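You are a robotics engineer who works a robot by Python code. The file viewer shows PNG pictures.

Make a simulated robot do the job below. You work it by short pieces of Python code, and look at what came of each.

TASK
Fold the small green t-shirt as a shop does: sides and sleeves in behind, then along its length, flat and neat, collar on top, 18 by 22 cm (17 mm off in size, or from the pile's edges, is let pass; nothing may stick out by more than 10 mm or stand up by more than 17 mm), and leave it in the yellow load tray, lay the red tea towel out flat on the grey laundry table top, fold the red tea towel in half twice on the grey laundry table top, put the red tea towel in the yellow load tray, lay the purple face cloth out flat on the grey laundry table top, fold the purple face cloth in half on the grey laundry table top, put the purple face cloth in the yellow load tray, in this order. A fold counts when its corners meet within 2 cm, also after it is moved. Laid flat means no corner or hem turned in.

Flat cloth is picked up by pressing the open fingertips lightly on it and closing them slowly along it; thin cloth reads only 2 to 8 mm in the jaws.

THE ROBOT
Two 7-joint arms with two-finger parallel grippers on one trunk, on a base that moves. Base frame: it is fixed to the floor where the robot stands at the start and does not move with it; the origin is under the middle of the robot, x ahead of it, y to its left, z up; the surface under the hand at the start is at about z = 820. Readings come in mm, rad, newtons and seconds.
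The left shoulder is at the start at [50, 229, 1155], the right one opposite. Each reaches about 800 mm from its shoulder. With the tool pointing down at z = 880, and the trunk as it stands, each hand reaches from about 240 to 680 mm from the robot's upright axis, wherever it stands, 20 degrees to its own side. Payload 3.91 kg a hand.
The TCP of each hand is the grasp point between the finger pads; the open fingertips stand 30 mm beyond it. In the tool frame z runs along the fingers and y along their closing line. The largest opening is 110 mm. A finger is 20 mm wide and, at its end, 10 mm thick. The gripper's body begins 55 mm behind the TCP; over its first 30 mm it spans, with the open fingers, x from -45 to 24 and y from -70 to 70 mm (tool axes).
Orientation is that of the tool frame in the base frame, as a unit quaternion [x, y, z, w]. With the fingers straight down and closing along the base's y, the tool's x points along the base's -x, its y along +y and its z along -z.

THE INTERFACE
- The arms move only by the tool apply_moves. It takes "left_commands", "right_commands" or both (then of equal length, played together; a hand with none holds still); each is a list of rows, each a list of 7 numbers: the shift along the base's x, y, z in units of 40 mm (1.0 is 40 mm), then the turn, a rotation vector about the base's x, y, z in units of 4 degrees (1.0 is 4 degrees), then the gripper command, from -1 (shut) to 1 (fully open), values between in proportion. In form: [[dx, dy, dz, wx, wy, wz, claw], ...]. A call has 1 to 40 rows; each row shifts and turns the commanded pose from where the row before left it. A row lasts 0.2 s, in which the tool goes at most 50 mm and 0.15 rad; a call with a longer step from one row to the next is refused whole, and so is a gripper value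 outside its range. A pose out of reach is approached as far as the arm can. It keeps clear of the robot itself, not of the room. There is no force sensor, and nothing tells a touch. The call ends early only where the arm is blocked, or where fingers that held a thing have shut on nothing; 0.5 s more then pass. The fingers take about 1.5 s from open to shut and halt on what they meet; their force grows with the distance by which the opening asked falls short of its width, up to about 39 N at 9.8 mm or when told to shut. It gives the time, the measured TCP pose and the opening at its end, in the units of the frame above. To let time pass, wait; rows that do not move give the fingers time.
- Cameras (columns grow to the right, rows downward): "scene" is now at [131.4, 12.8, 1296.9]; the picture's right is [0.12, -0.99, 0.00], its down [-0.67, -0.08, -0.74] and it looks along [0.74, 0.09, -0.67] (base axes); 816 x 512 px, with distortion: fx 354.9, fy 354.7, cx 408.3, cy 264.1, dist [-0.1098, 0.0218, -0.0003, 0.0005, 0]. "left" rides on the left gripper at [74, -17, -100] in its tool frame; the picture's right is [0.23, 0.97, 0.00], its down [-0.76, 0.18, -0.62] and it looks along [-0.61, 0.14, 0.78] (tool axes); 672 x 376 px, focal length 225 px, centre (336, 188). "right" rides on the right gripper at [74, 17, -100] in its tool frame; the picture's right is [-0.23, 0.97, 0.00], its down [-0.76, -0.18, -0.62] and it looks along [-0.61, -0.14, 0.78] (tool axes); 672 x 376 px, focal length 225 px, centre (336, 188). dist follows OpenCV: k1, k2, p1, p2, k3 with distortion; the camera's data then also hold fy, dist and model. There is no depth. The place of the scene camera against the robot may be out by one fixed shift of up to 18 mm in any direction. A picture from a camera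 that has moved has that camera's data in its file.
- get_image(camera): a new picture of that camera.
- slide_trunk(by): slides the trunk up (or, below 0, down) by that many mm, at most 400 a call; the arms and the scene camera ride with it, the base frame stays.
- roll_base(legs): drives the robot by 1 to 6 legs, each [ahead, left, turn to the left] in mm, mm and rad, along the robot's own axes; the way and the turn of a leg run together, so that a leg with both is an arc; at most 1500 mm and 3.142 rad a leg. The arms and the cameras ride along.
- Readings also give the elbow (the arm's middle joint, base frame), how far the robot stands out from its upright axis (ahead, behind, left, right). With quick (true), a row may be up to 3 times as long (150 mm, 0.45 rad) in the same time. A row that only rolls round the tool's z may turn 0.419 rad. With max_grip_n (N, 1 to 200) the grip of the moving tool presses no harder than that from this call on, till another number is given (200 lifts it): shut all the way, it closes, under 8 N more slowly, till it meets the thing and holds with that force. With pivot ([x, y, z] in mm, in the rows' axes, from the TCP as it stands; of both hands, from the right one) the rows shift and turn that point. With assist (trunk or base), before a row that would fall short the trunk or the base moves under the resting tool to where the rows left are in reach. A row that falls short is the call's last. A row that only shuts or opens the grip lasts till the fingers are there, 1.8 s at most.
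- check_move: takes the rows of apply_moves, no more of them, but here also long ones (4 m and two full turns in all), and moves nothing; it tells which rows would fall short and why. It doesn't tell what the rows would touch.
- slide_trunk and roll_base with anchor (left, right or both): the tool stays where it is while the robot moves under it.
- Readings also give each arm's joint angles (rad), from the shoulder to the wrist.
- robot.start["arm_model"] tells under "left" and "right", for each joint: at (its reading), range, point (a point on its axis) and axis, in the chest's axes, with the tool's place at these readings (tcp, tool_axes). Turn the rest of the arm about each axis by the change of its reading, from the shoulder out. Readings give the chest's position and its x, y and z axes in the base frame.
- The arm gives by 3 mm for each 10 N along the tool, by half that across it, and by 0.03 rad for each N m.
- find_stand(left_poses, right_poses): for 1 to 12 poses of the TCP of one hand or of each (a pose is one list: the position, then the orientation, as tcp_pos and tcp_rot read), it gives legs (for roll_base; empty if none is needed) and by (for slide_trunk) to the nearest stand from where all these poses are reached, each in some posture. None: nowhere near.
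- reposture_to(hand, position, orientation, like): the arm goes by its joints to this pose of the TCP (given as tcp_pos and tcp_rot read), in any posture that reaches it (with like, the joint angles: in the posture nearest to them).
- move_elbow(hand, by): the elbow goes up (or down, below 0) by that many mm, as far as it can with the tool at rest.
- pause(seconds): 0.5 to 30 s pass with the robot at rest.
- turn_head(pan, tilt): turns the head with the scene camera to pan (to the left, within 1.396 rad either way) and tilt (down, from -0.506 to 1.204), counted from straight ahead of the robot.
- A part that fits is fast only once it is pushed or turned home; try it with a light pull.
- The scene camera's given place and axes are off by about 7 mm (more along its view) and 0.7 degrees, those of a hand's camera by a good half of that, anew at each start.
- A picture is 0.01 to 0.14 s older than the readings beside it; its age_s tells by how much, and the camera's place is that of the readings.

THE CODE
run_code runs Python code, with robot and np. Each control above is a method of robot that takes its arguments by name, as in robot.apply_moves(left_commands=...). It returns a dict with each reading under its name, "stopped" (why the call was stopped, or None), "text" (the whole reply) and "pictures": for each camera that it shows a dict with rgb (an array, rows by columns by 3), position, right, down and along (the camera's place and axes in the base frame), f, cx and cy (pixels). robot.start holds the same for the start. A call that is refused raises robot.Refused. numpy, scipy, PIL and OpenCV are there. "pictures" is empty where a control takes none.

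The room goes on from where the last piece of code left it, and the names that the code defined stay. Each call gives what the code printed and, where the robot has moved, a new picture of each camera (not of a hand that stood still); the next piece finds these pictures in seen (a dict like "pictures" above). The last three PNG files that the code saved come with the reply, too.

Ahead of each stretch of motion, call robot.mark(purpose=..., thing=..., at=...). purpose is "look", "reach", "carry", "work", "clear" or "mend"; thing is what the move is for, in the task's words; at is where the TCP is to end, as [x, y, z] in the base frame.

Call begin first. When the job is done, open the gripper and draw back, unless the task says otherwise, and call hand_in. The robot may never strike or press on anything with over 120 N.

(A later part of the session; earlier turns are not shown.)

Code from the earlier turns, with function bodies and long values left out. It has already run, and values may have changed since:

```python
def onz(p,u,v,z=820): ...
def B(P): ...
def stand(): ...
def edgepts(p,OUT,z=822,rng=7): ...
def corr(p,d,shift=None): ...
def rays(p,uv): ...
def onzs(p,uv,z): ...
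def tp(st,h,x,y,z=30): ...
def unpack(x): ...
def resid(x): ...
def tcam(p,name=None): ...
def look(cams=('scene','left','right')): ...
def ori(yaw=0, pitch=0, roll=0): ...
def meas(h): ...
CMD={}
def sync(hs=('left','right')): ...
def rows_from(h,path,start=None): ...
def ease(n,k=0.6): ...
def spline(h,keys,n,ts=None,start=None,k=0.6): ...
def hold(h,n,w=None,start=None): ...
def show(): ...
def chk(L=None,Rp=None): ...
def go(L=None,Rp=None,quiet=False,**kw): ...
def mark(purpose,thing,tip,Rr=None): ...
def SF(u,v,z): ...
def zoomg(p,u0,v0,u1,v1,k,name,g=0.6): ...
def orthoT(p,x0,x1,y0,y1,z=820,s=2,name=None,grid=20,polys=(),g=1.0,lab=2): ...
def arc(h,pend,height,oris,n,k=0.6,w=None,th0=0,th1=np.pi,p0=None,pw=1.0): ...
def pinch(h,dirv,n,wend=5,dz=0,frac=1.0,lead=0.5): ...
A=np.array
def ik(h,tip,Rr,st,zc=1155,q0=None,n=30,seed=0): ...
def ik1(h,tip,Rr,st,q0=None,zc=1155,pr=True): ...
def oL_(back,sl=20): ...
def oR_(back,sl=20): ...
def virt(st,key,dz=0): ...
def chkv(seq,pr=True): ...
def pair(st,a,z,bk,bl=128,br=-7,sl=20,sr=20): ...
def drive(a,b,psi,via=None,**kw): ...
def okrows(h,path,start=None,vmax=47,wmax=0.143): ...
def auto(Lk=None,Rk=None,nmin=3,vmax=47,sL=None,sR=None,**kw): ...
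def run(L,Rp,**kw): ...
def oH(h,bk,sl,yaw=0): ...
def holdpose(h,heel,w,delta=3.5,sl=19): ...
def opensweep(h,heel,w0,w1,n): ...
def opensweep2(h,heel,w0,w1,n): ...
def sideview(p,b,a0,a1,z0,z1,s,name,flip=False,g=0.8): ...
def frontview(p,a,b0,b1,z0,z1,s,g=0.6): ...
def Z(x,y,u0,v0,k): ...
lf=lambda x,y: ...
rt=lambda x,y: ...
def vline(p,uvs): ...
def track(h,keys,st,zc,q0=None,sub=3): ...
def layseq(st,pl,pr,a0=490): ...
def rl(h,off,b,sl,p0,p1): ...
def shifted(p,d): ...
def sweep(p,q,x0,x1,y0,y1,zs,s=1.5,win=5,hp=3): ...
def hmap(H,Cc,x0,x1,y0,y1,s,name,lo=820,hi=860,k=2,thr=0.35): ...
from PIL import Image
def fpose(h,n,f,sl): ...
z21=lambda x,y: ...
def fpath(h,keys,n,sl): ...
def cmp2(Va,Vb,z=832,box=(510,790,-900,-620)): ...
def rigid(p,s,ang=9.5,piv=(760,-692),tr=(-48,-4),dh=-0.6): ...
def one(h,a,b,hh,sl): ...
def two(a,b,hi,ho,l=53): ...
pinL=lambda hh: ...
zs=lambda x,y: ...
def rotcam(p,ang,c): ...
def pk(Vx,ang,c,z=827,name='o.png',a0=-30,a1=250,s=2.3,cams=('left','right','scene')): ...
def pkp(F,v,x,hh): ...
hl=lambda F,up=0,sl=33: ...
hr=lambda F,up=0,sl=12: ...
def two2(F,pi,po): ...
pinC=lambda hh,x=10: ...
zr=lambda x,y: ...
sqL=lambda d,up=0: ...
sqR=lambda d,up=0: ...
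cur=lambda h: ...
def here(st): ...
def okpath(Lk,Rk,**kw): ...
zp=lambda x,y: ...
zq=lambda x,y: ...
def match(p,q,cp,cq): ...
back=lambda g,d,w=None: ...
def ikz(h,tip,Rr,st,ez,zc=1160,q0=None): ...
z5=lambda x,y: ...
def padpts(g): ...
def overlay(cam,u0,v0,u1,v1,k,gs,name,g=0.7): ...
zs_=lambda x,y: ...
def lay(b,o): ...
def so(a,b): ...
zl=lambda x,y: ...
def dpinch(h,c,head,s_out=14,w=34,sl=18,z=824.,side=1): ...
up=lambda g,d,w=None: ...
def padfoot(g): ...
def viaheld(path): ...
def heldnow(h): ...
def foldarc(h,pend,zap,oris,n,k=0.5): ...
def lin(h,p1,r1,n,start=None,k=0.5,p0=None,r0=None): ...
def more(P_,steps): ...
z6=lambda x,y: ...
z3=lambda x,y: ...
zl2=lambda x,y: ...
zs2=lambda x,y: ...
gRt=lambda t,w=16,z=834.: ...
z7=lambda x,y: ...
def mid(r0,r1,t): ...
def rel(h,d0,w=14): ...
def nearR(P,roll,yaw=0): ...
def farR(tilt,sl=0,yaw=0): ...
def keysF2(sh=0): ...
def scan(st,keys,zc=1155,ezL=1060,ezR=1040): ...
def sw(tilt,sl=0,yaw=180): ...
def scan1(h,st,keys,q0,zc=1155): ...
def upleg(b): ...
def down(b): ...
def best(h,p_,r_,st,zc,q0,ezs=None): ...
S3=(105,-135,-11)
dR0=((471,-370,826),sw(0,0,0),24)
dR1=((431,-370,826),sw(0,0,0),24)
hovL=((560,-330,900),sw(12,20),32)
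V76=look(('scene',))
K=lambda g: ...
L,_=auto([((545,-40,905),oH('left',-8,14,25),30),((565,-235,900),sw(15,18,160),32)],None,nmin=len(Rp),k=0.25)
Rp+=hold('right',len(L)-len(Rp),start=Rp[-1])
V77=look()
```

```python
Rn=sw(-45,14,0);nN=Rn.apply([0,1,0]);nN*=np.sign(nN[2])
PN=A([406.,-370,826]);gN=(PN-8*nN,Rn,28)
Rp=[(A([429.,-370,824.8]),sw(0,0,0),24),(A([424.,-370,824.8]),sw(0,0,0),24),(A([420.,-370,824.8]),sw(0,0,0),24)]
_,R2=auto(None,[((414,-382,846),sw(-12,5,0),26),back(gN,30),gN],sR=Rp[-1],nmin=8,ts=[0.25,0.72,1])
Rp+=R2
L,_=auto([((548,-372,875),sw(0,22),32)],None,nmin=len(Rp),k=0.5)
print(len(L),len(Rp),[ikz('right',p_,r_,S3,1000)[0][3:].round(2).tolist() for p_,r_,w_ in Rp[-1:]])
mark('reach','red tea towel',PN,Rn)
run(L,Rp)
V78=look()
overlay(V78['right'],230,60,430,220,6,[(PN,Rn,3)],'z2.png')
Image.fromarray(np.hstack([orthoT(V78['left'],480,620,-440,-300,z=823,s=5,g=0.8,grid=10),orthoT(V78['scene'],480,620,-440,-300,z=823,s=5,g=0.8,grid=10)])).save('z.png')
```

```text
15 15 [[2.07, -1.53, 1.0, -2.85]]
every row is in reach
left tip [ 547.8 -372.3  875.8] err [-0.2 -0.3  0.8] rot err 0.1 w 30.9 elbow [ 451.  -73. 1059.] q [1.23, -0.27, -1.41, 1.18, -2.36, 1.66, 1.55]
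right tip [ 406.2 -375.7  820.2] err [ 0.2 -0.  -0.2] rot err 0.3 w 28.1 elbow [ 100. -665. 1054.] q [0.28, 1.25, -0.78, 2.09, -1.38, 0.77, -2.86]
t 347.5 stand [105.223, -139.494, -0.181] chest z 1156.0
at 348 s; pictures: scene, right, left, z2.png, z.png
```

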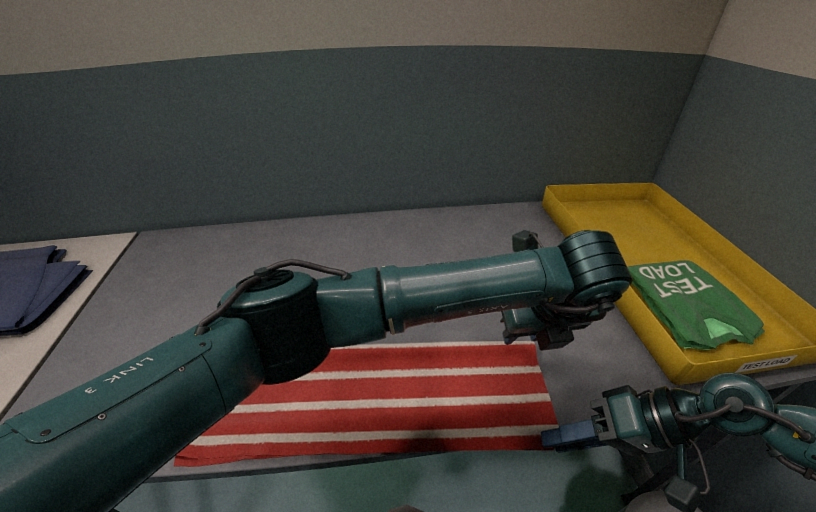

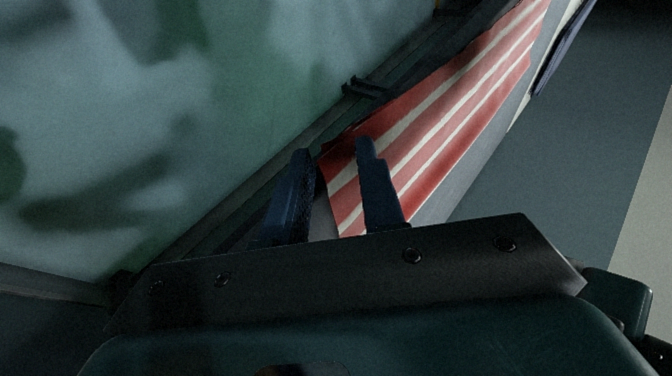

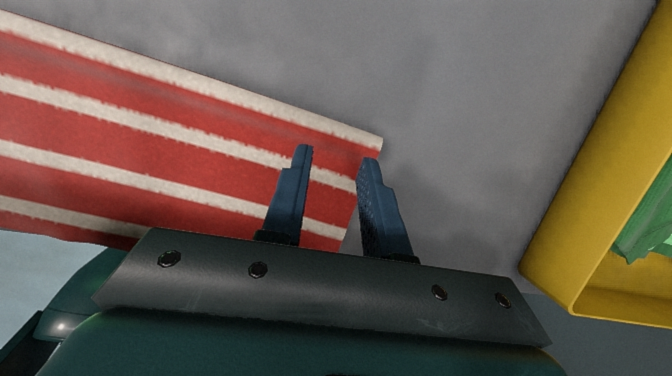

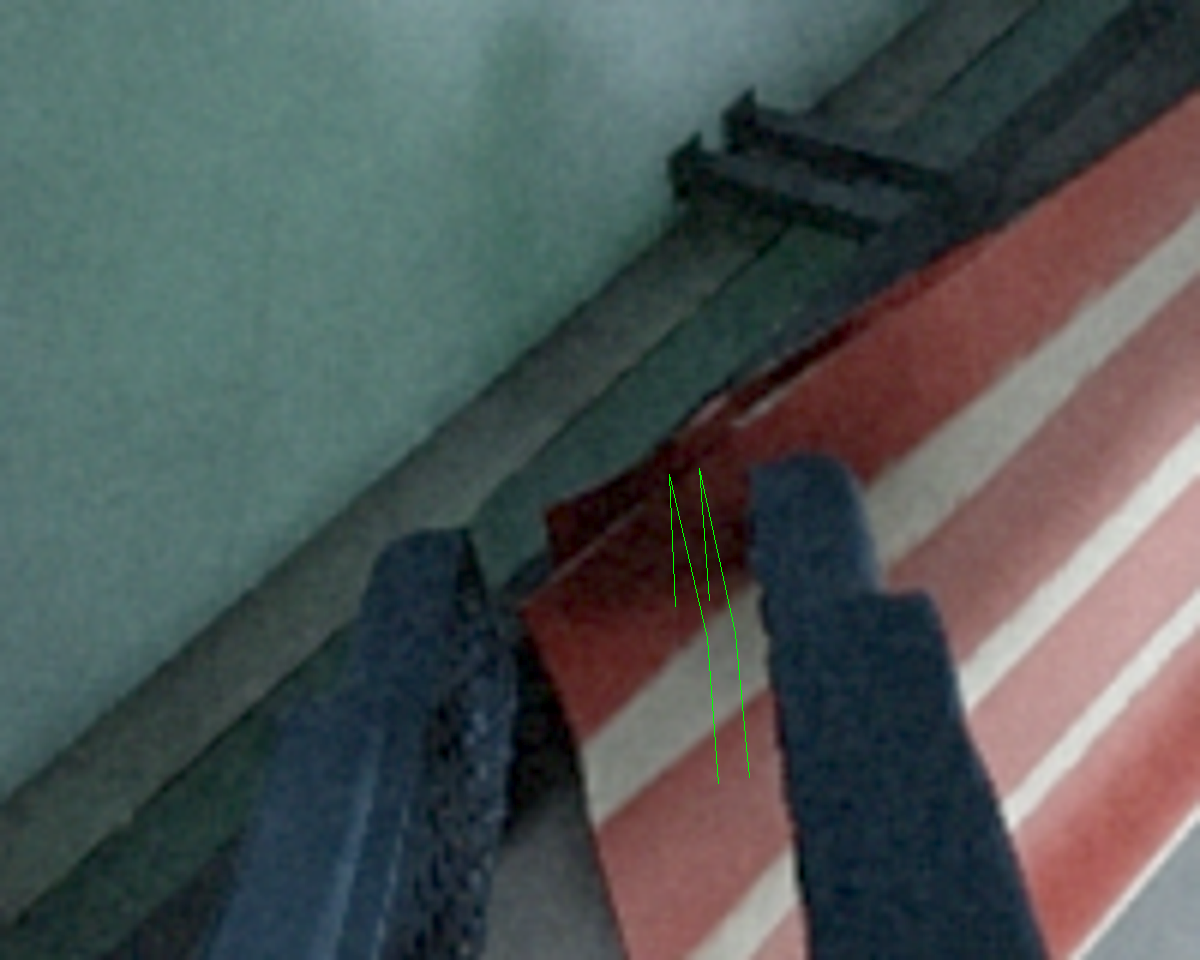

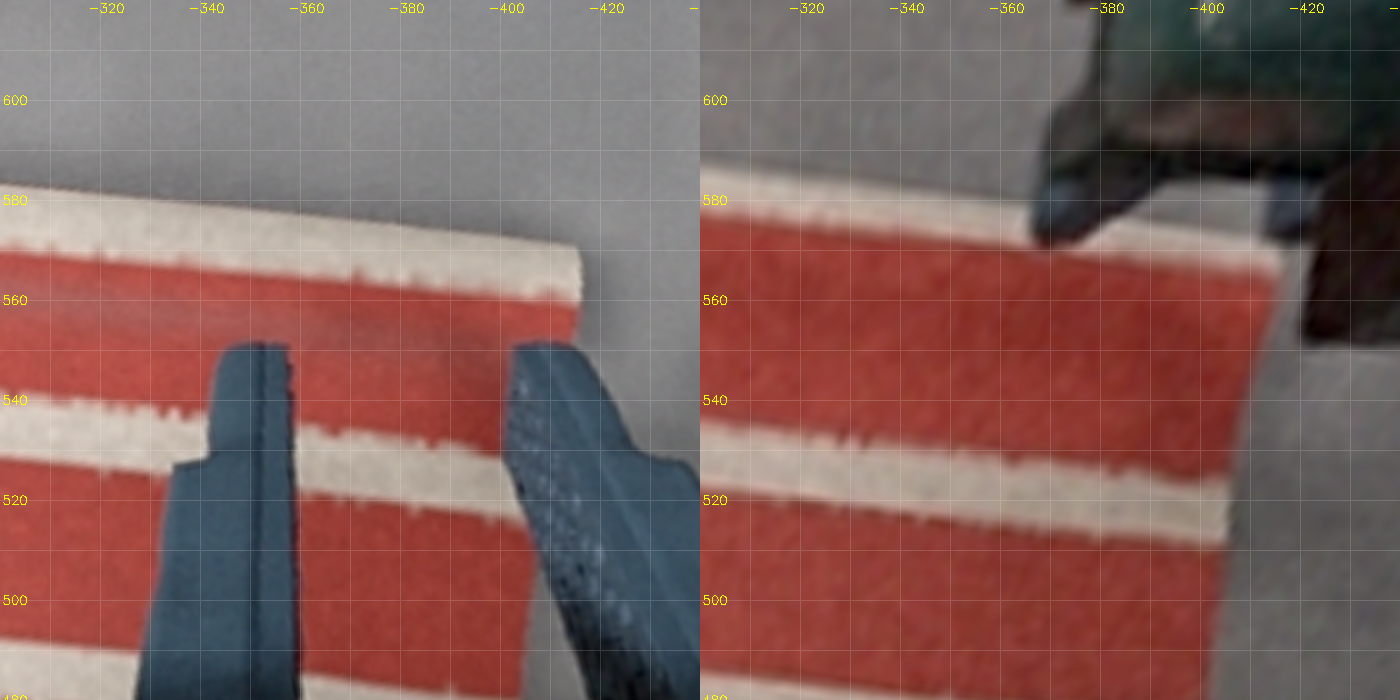

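```python
r2=V78['right'];z8=lambda x,y:Z(x,y,230,60,6)
print('top',onz(r2,*z8(520,606),826),'bottom',onz(r2,*z8(544,508),823))
PN=A([405.5,-365,826]);pF=(A([556.,-381,823]),sw(0,22),32)
Rp=[(PN-9*nN,Rn,28),(PN-6*nN,Rn,18),(PN-3*nN,Rn,0),(PN,Rn,0),(PN,Rn,0)]
L=spline('left',[up(pF,12),pF],5,ts=[0.6,1])
run(L,Rp)
V79=look()
zoomg(V79['right'],230,60,430,220,5,'z2.png',g=0.6);zoomg(V79['left'],230,60,430,220,5,'z.png',g=0.8)
```

```text
top [ 392.3 -392.5  826. ] bottom [ 388.2 -384.6  823. ]
every row is in reach
left tip [ 555.9 -381.4  824.7] err [-0.1 -0.4  1.7] rot err 0.1 w 30.9 elbow [ 436.  -82. 1042.] q [1.16, -0.31, -1.47, 1.03, -2.4, 1.53, 1.52]
right tip [ 405.6 -365.3  826.1] err [ 0.1 -0.3  0.1] rot err 0.3 w 2.5 elbow [ 103. -664. 1052.] q [0.29, 1.24, -0.79, 2.12, -1.43, 0.77, -2.8]
t 348.8 stand [105.223, -139.494, -0.181] chest z 1155.8
at 349 s; pictures: scene, right, left, z2.png, z.png
```

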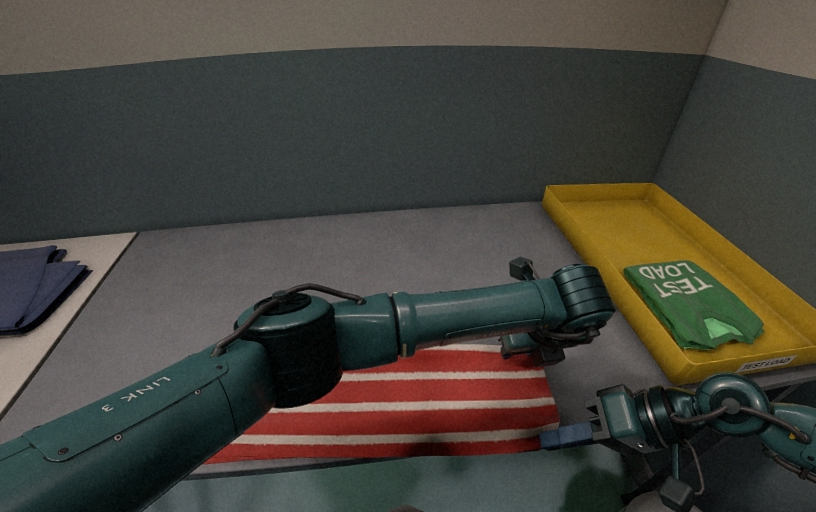

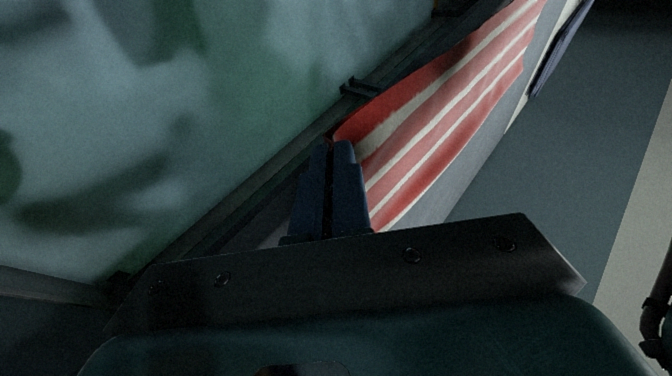

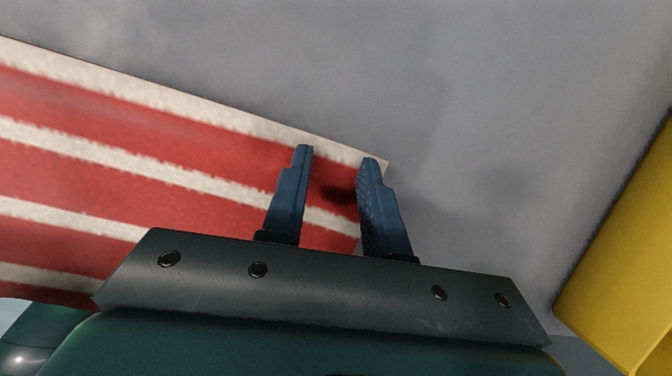

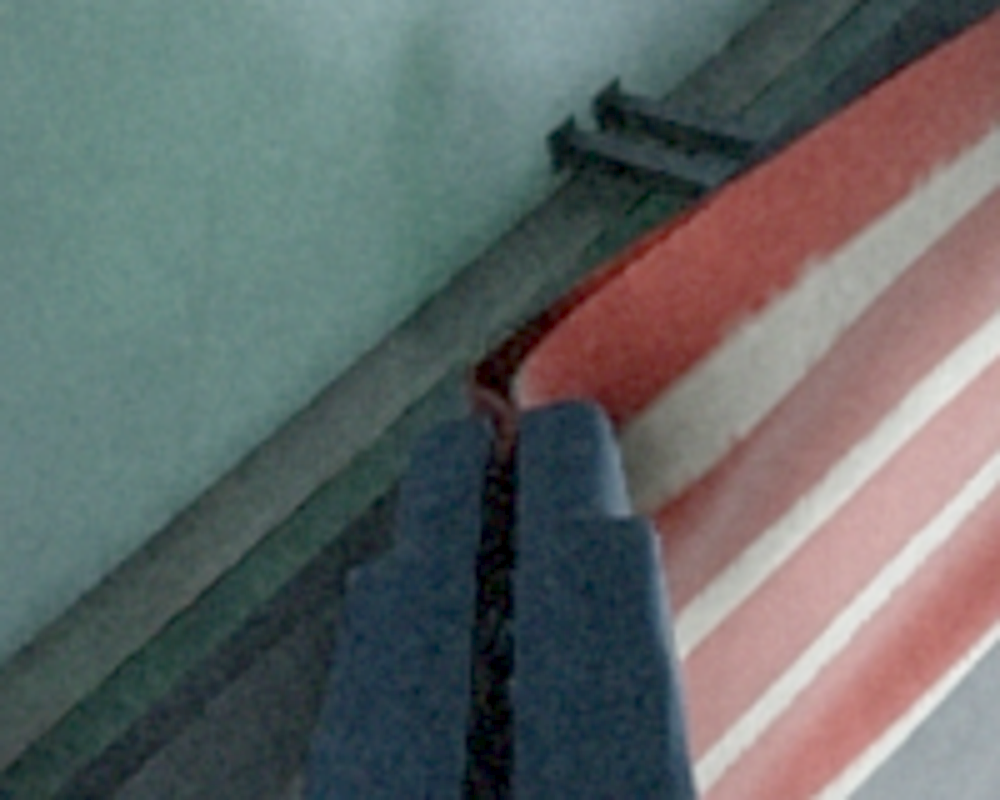

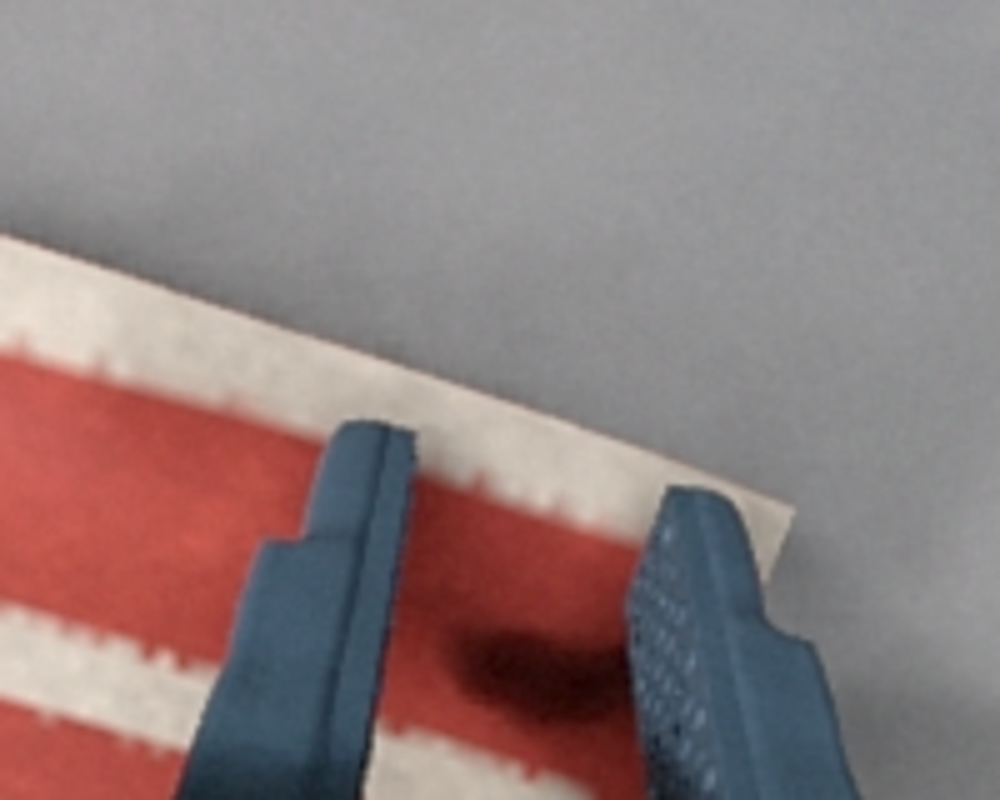

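```python
CMD['left'][2]=31
L=pinch('left',(0,1,0),8,wend=5,dz=-1.0)
r=go(L,None)
mark('work','red tea towel',(450,-150,835))
pl,pr=CMD['left'][0],CMD['right'][0]
L,Rp=auto([(pl+[12,0,55],sw(14,20),0)],[(pr+[12,-2,55],sw(-27,14,0),0)],nmin=4)
run(L,Rp)
V80=look()
zoomg(V80['right'],180,20,480,230,4,'z2.png',g=0.6);zoomg(V80['left'],180,20,480,230,4,'z.png',g=0.8)
```

```text
left tip [ 554.5 -368.7  824.9] err [-1.5 -0.7  2.9] rot err 0.1 w 1.9 elbow [ 444.  -69. 1038.] q [1.15, -0.26, -1.48, 1.11, -2.4, 1.55, 1.54]
right tip [ 405.3 -365.2  826.3] err [-0.2 -0.2  0.3] rot err 0.3 w 2.5 elbow [ 103. -665. 1052.] q [0.29, 1.25, -0.79, 2.12, -1.43, 0.77, -2.8]
t 350.5 stand [105.223, -139.494, -0.181] chest z 1155.8
every row is in reach
left tip [ 568.4 -368.   878.1] err [ 0.4 -0.   1.1] rot err 0.3 w 1.9 elbow [ 469.  -21. 1041.] q [1.17, -0.09, -1.34, 1.36, -2.37, 1.48, 1.58]
right tip [ 418.3 -366.9  881. ] err [ 0.8  0.1 -0. ] rot err 0.2 w 2.5 elbow [ 141. -663. 1052.] q [0.57, 1.18, -0.79, 2.31, -1.78, 1.16, -2.32]
t 351.9 stand [105.223, -139.494, -0.181] chest z 1155.7
at 352 s; pictures: scene, right, left, z2.png, z.png
```

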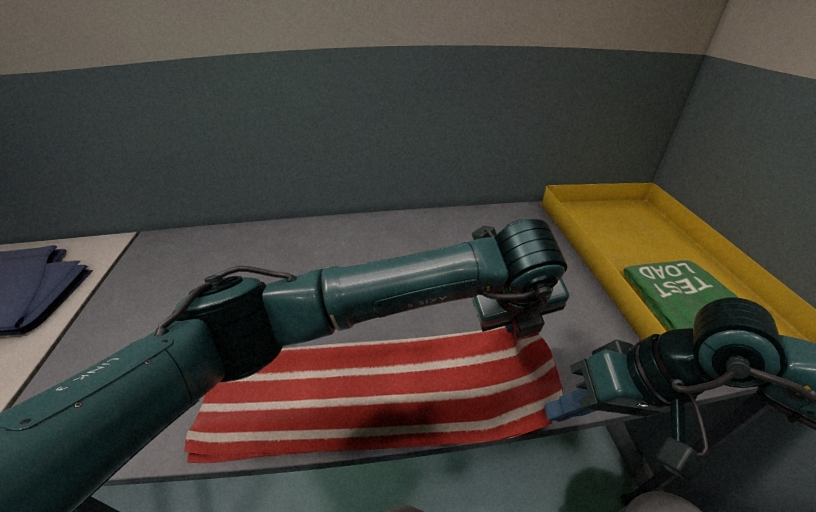

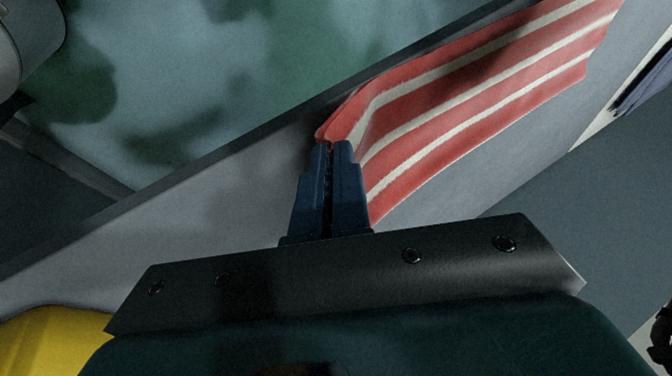

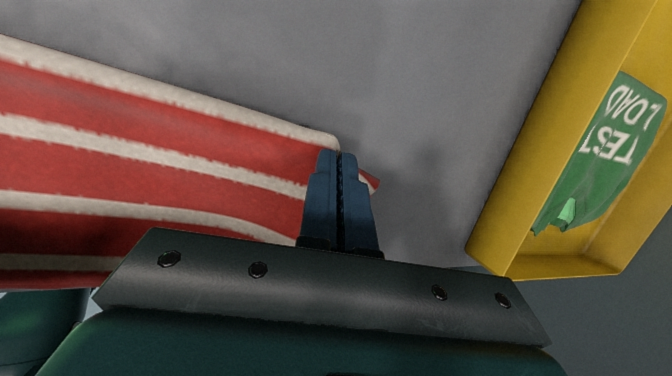

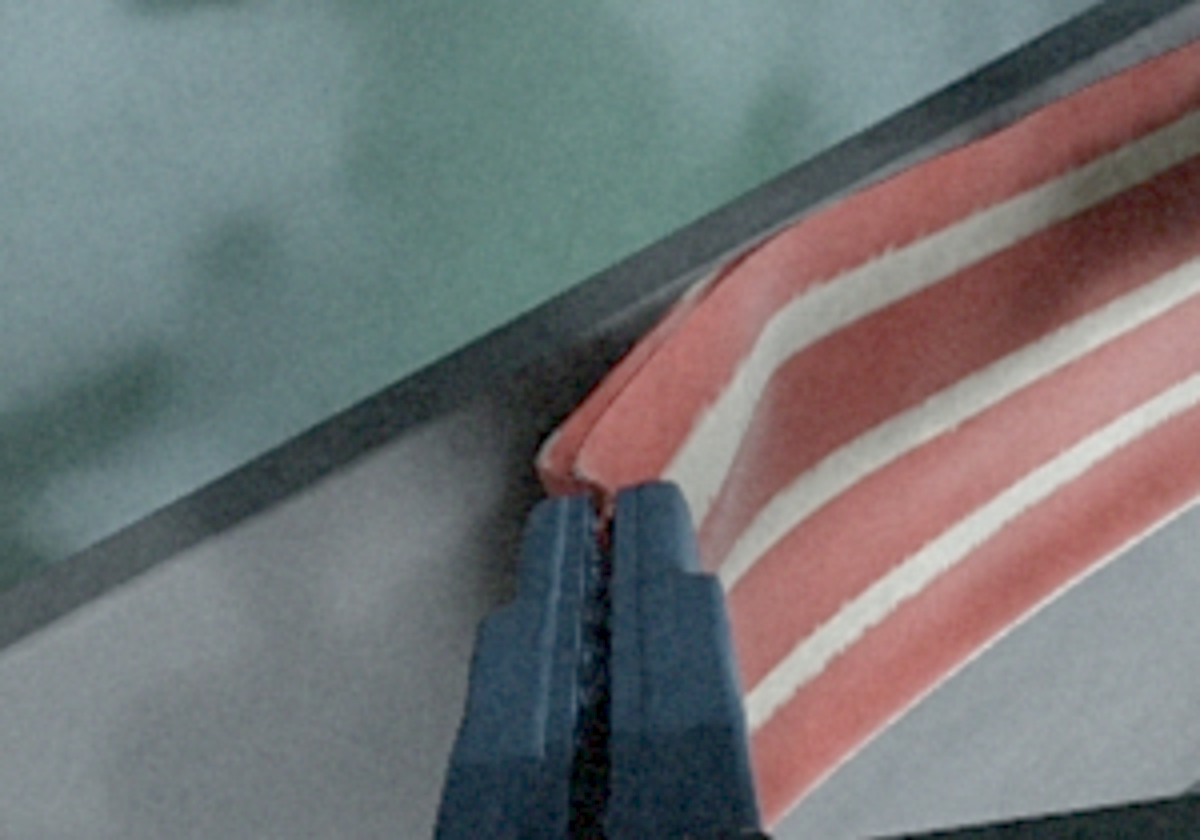

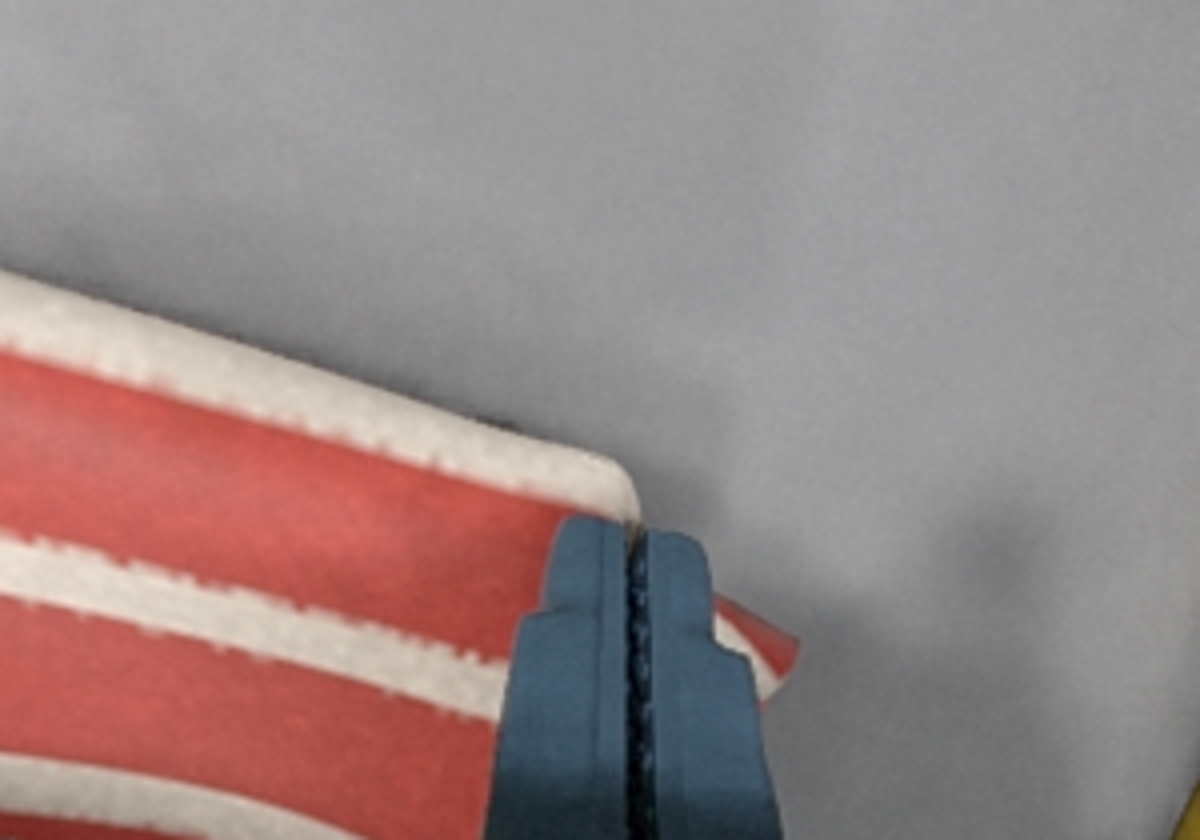

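```python
zl,zr=820,824
aR=(A([452.,-395,zr+244]),sw(0,14,0),0);aL=(A([611.,-395,zl+244]),sw(35,14),0)
L,Rp=auto([((596,-378,960),sw(28,17),0),aL],[((439,-378,964),sw(-10,14,0),0),aR],nmin=7)
print([ikz('right',p_,r_,S3,1100)[0].round(2).tolist() for p_,r_,w_ in Rp[2::2]])
run(L,Rp)
V81=look()
orthoT(V81['scene'],380,700,-480,0,z=823,s=2.5,name='o.png',g=0.7)
```

```text
[[1.13, 1.09, -1.09, 2.33, -1.75, 1.45, -2.13], [1.21, 0.91, -0.88, 2.27, -1.68, 1.83, -2.09], [1.25, 0.75, -0.72, 2.19, -1.66, 2.1, -2.08]]
every row is in reach
left tip [ 610.6 -395.5 1064.3] err [-0.4 -0.5  0.3] rot err 0.2 w 1.9 elbow [ 490.  -12. 1105.] q [1.37, -0.05, -1.0, 1.3, -2.1, 1.42, 1.44]
right tip [ 451.8 -394.4 1067.7] err [-0.2  0.6 -0.3] rot err 0.3 w 2.5 elbow [ 274. -637. 1154.] q [1.51, 0.89, -1.03, 2.19, -1.53, 1.88, -2.06]
t 353.8 stand [105.223, -139.494, -0.181] chest z 1156.9
at 354 s; pictures: scene, right, left, o.png
```

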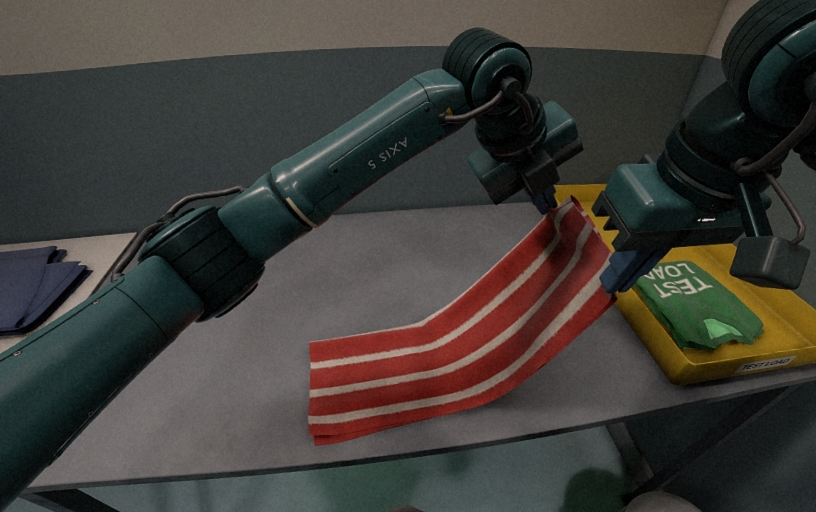

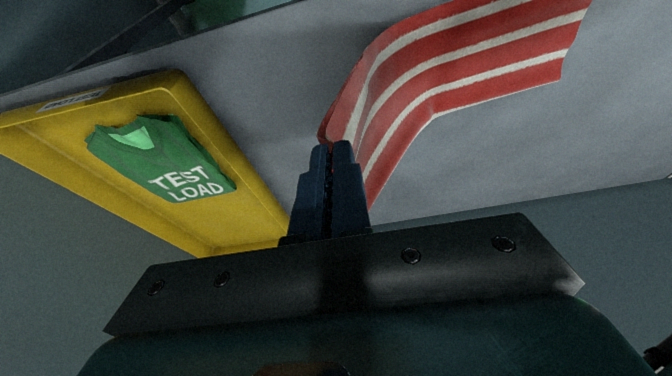

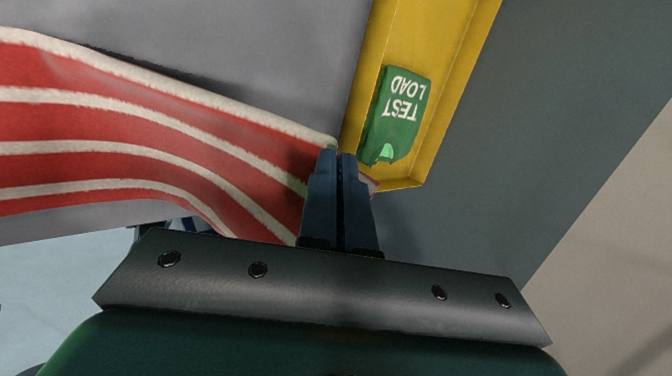

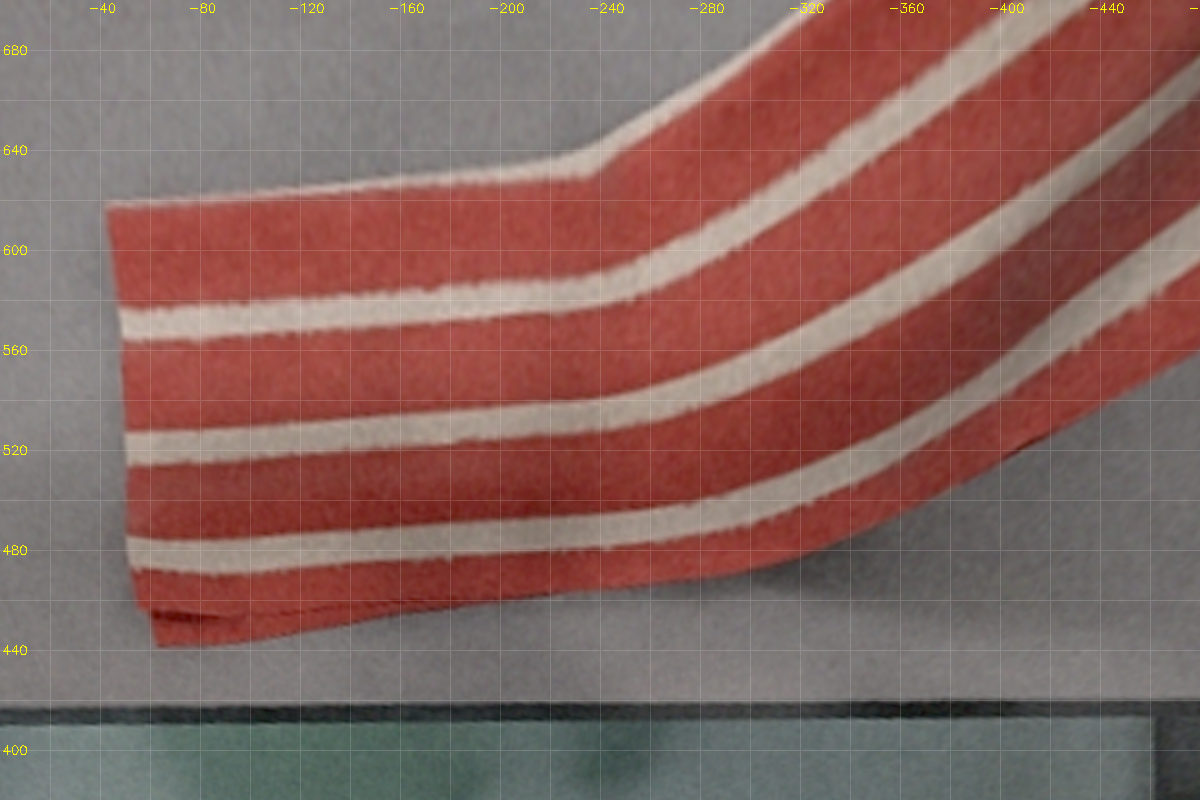

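```python
eR=(A([462.,-93,zr+4+14]),sw(24,14,0),0);eL=(A([613.,-73,zl+4+19]),sw(48,8),0)
mR=(A([458.,-210,zr+126]),sw(8,14,0),0);mL=(A([614.,-196,zl+128]),sw(40,11),0)
a_,b_,ps_=stand()
for db in(68,100):
    st=(a_,b_+db,np.degrees(ps_));print(db);chkv([(st,mL,mR),(st,eL,eR)])
    print(best('right',eR[0],eR[1],st,1156,[1.5,0.3,-1.5,1.8,-1.6,1.6,-1.8]),best('right',mR[0],mR[1],st,1156,[1.5,0.3,-1.5,1.8,-1.6,1.6,-1.8],[1060,1120,1180,1240]))
```

```text
68
every row is in reach
['956:-0.22/j6', '1016:-0.07/j6', '1076:0.12/j6', '1136:0.23/j2'] ['1060:-0.02/j6', '1120:0.18/j6', '1180:0.33/j4', '1240:0.33/j4']
100
every row is in reach
['956:-0.22/j6', '1016:-0.06/j6', '1076:0.12/j6', '1136:0.32/j6'] ['1060:-0.00/j6', '1120:0.19/j6', '1180:0.29/j4', '1240:0.29/j4']
at 354 s; pictures: scene
```

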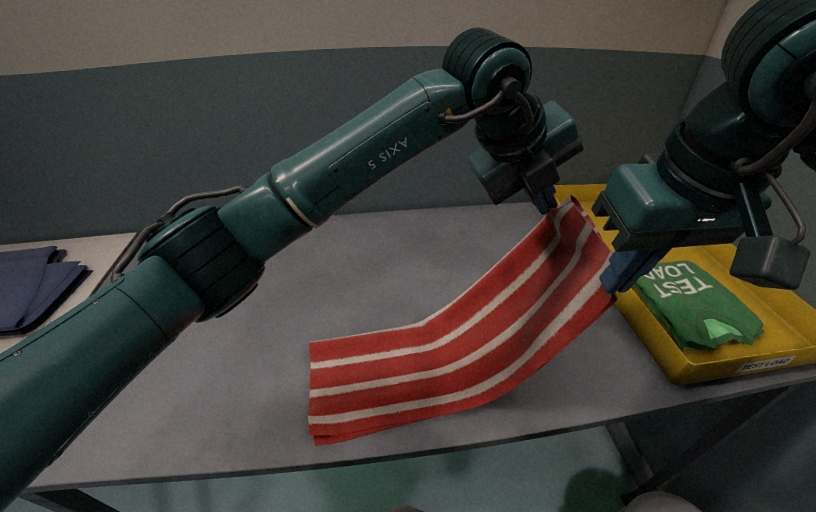

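```python
drive(a_,b_+70,np.degrees(ps_))
CMD['left'][2]=0;CMD['right'][2]=0
mR=(A([468.,-212,zr+126]),sw(8,14,0),0);mL=(A([622.,-198,zl+128]),sw(40,11),0)
e1R=(A([463.,-112,zr+4+30]),sw(21,14,0),0);e1L=(A([616.,-93,zl+4+33]),sw(47,8),0)
L,Rp=auto([mL,e1L],[mR,e1R],nmin=11,ts=[0.53,1])
run(L,Rp)
V82=look()
orthoT(V82['scene'],380,700,-400,20,z=823,s=2.8,name='o.png',g=0.7)
```

```text
left tip [ 610.3 -326.  1063.7] err [0. 0. 0.] rot err 0.0 w 1.9 elbow [ 490.   59. 1105.] q [1.37, -0.05, -1.0, 1.3, -2.1, 1.42, 1.44]
right tip [ 452.1 -325.4 1067.7] err [0. 0. 0.] rot err 0.0 w 2.5 elbow [ 273. -567. 1154.] q [1.51, 0.89, -1.03, 2.19, -1.53, 1.89, -2.06]
t 355.5 stand [105.861, -69.038, -0.188] chest z 1156.6
every row is in reach
left tip [615.9 -92.9 856.6] err [-0.1  0.1 -0.4] rot err 0.2 w 1.9 elbow [396. 298. 973.] q [0.68, 0.68, -0.85, 1.73, -1.81, 0.98, 0.91]
right tip [ 463.1 -110.9  857.9] err [ 0.1  1.1 -0.1] rot err 0.1 w 2.5 elbow [ 420. -326. 1131.] q [1.5, -0.05, -1.84, 1.79, -1.91, 1.71, -1.5]
t 358.6 stand [105.883, -68.84, -0.188] chest z 1159.1
at 359 s; pictures: scene, right, left, o.png
```

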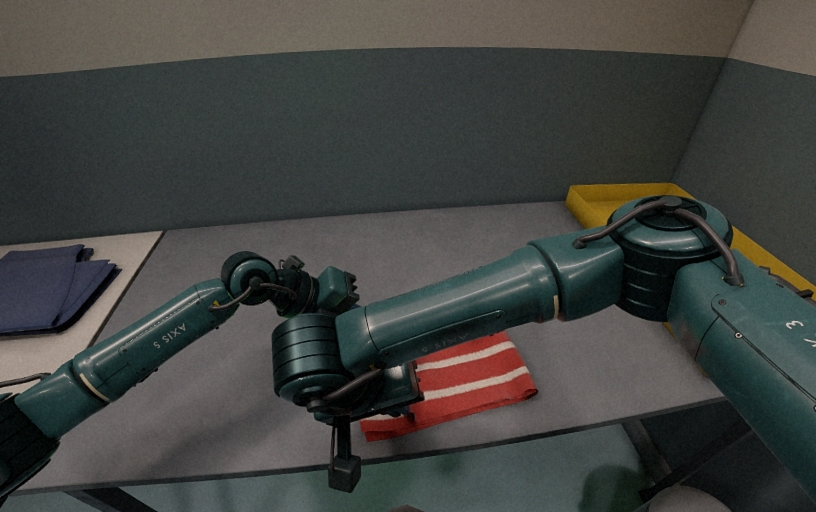

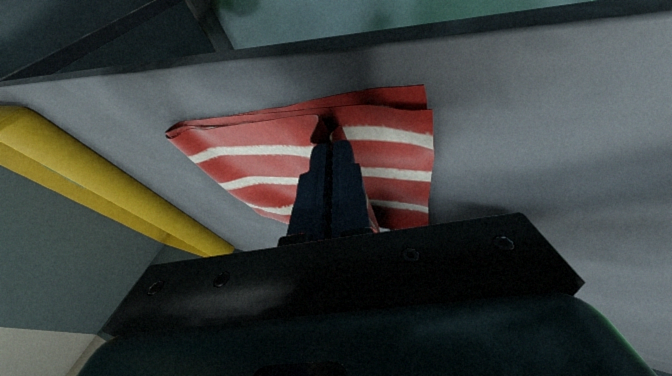

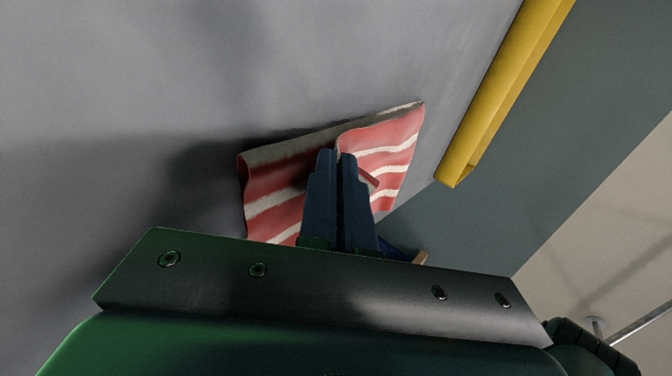

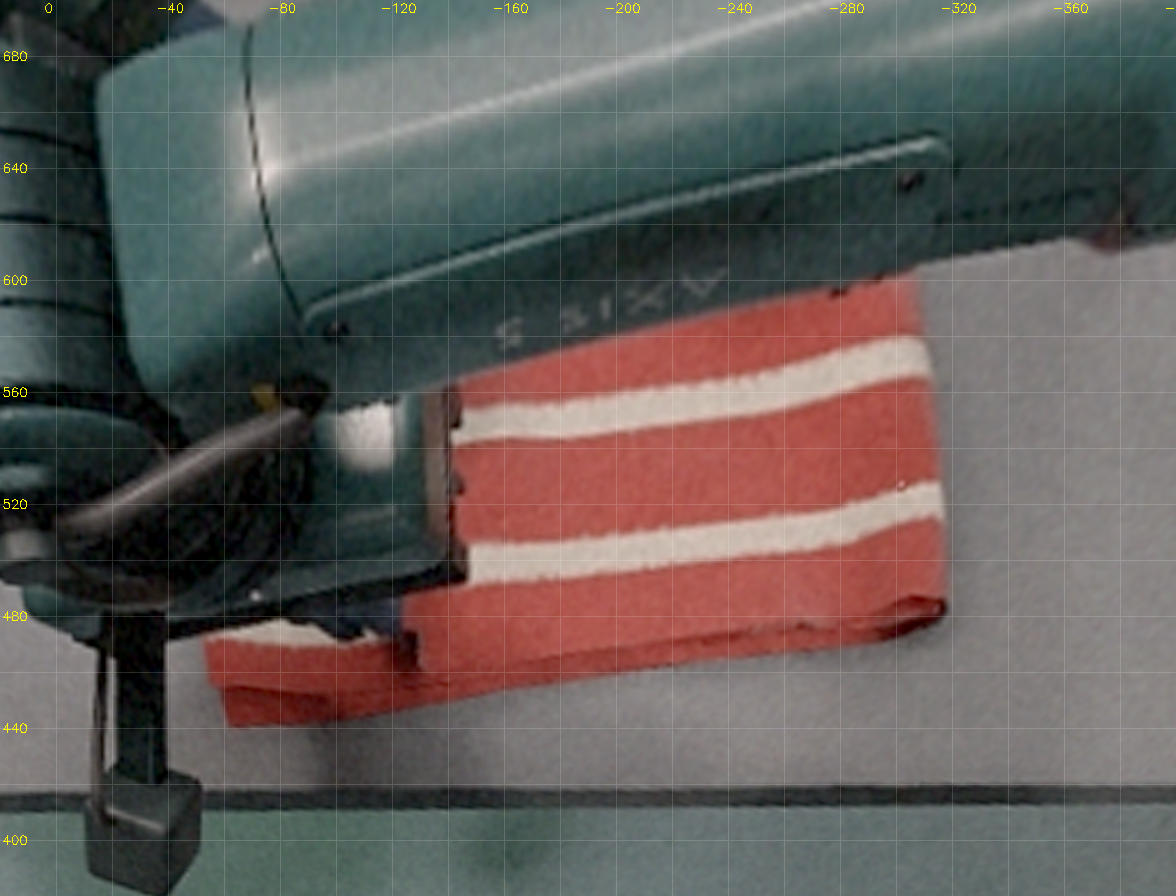

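```python
zoomg(V82['right'],150,60,460,250,5,'z2.png',g=0.55);zoomg(V82['left'],220,80,440,260,6,'z.png',g=0.55)
Image.fromarray(np.hstack([orthoT(V82['right'],420,660,-330,-20,z=826,s=3,g=0.6,grid=10),orthoT(V82['left'],420,660,-330,-20,z=822,s=3,g=0.6,grid=10)])).save('o.png')
```

```text
at 359 s; pictures: z2.png, z.png, o.png
```

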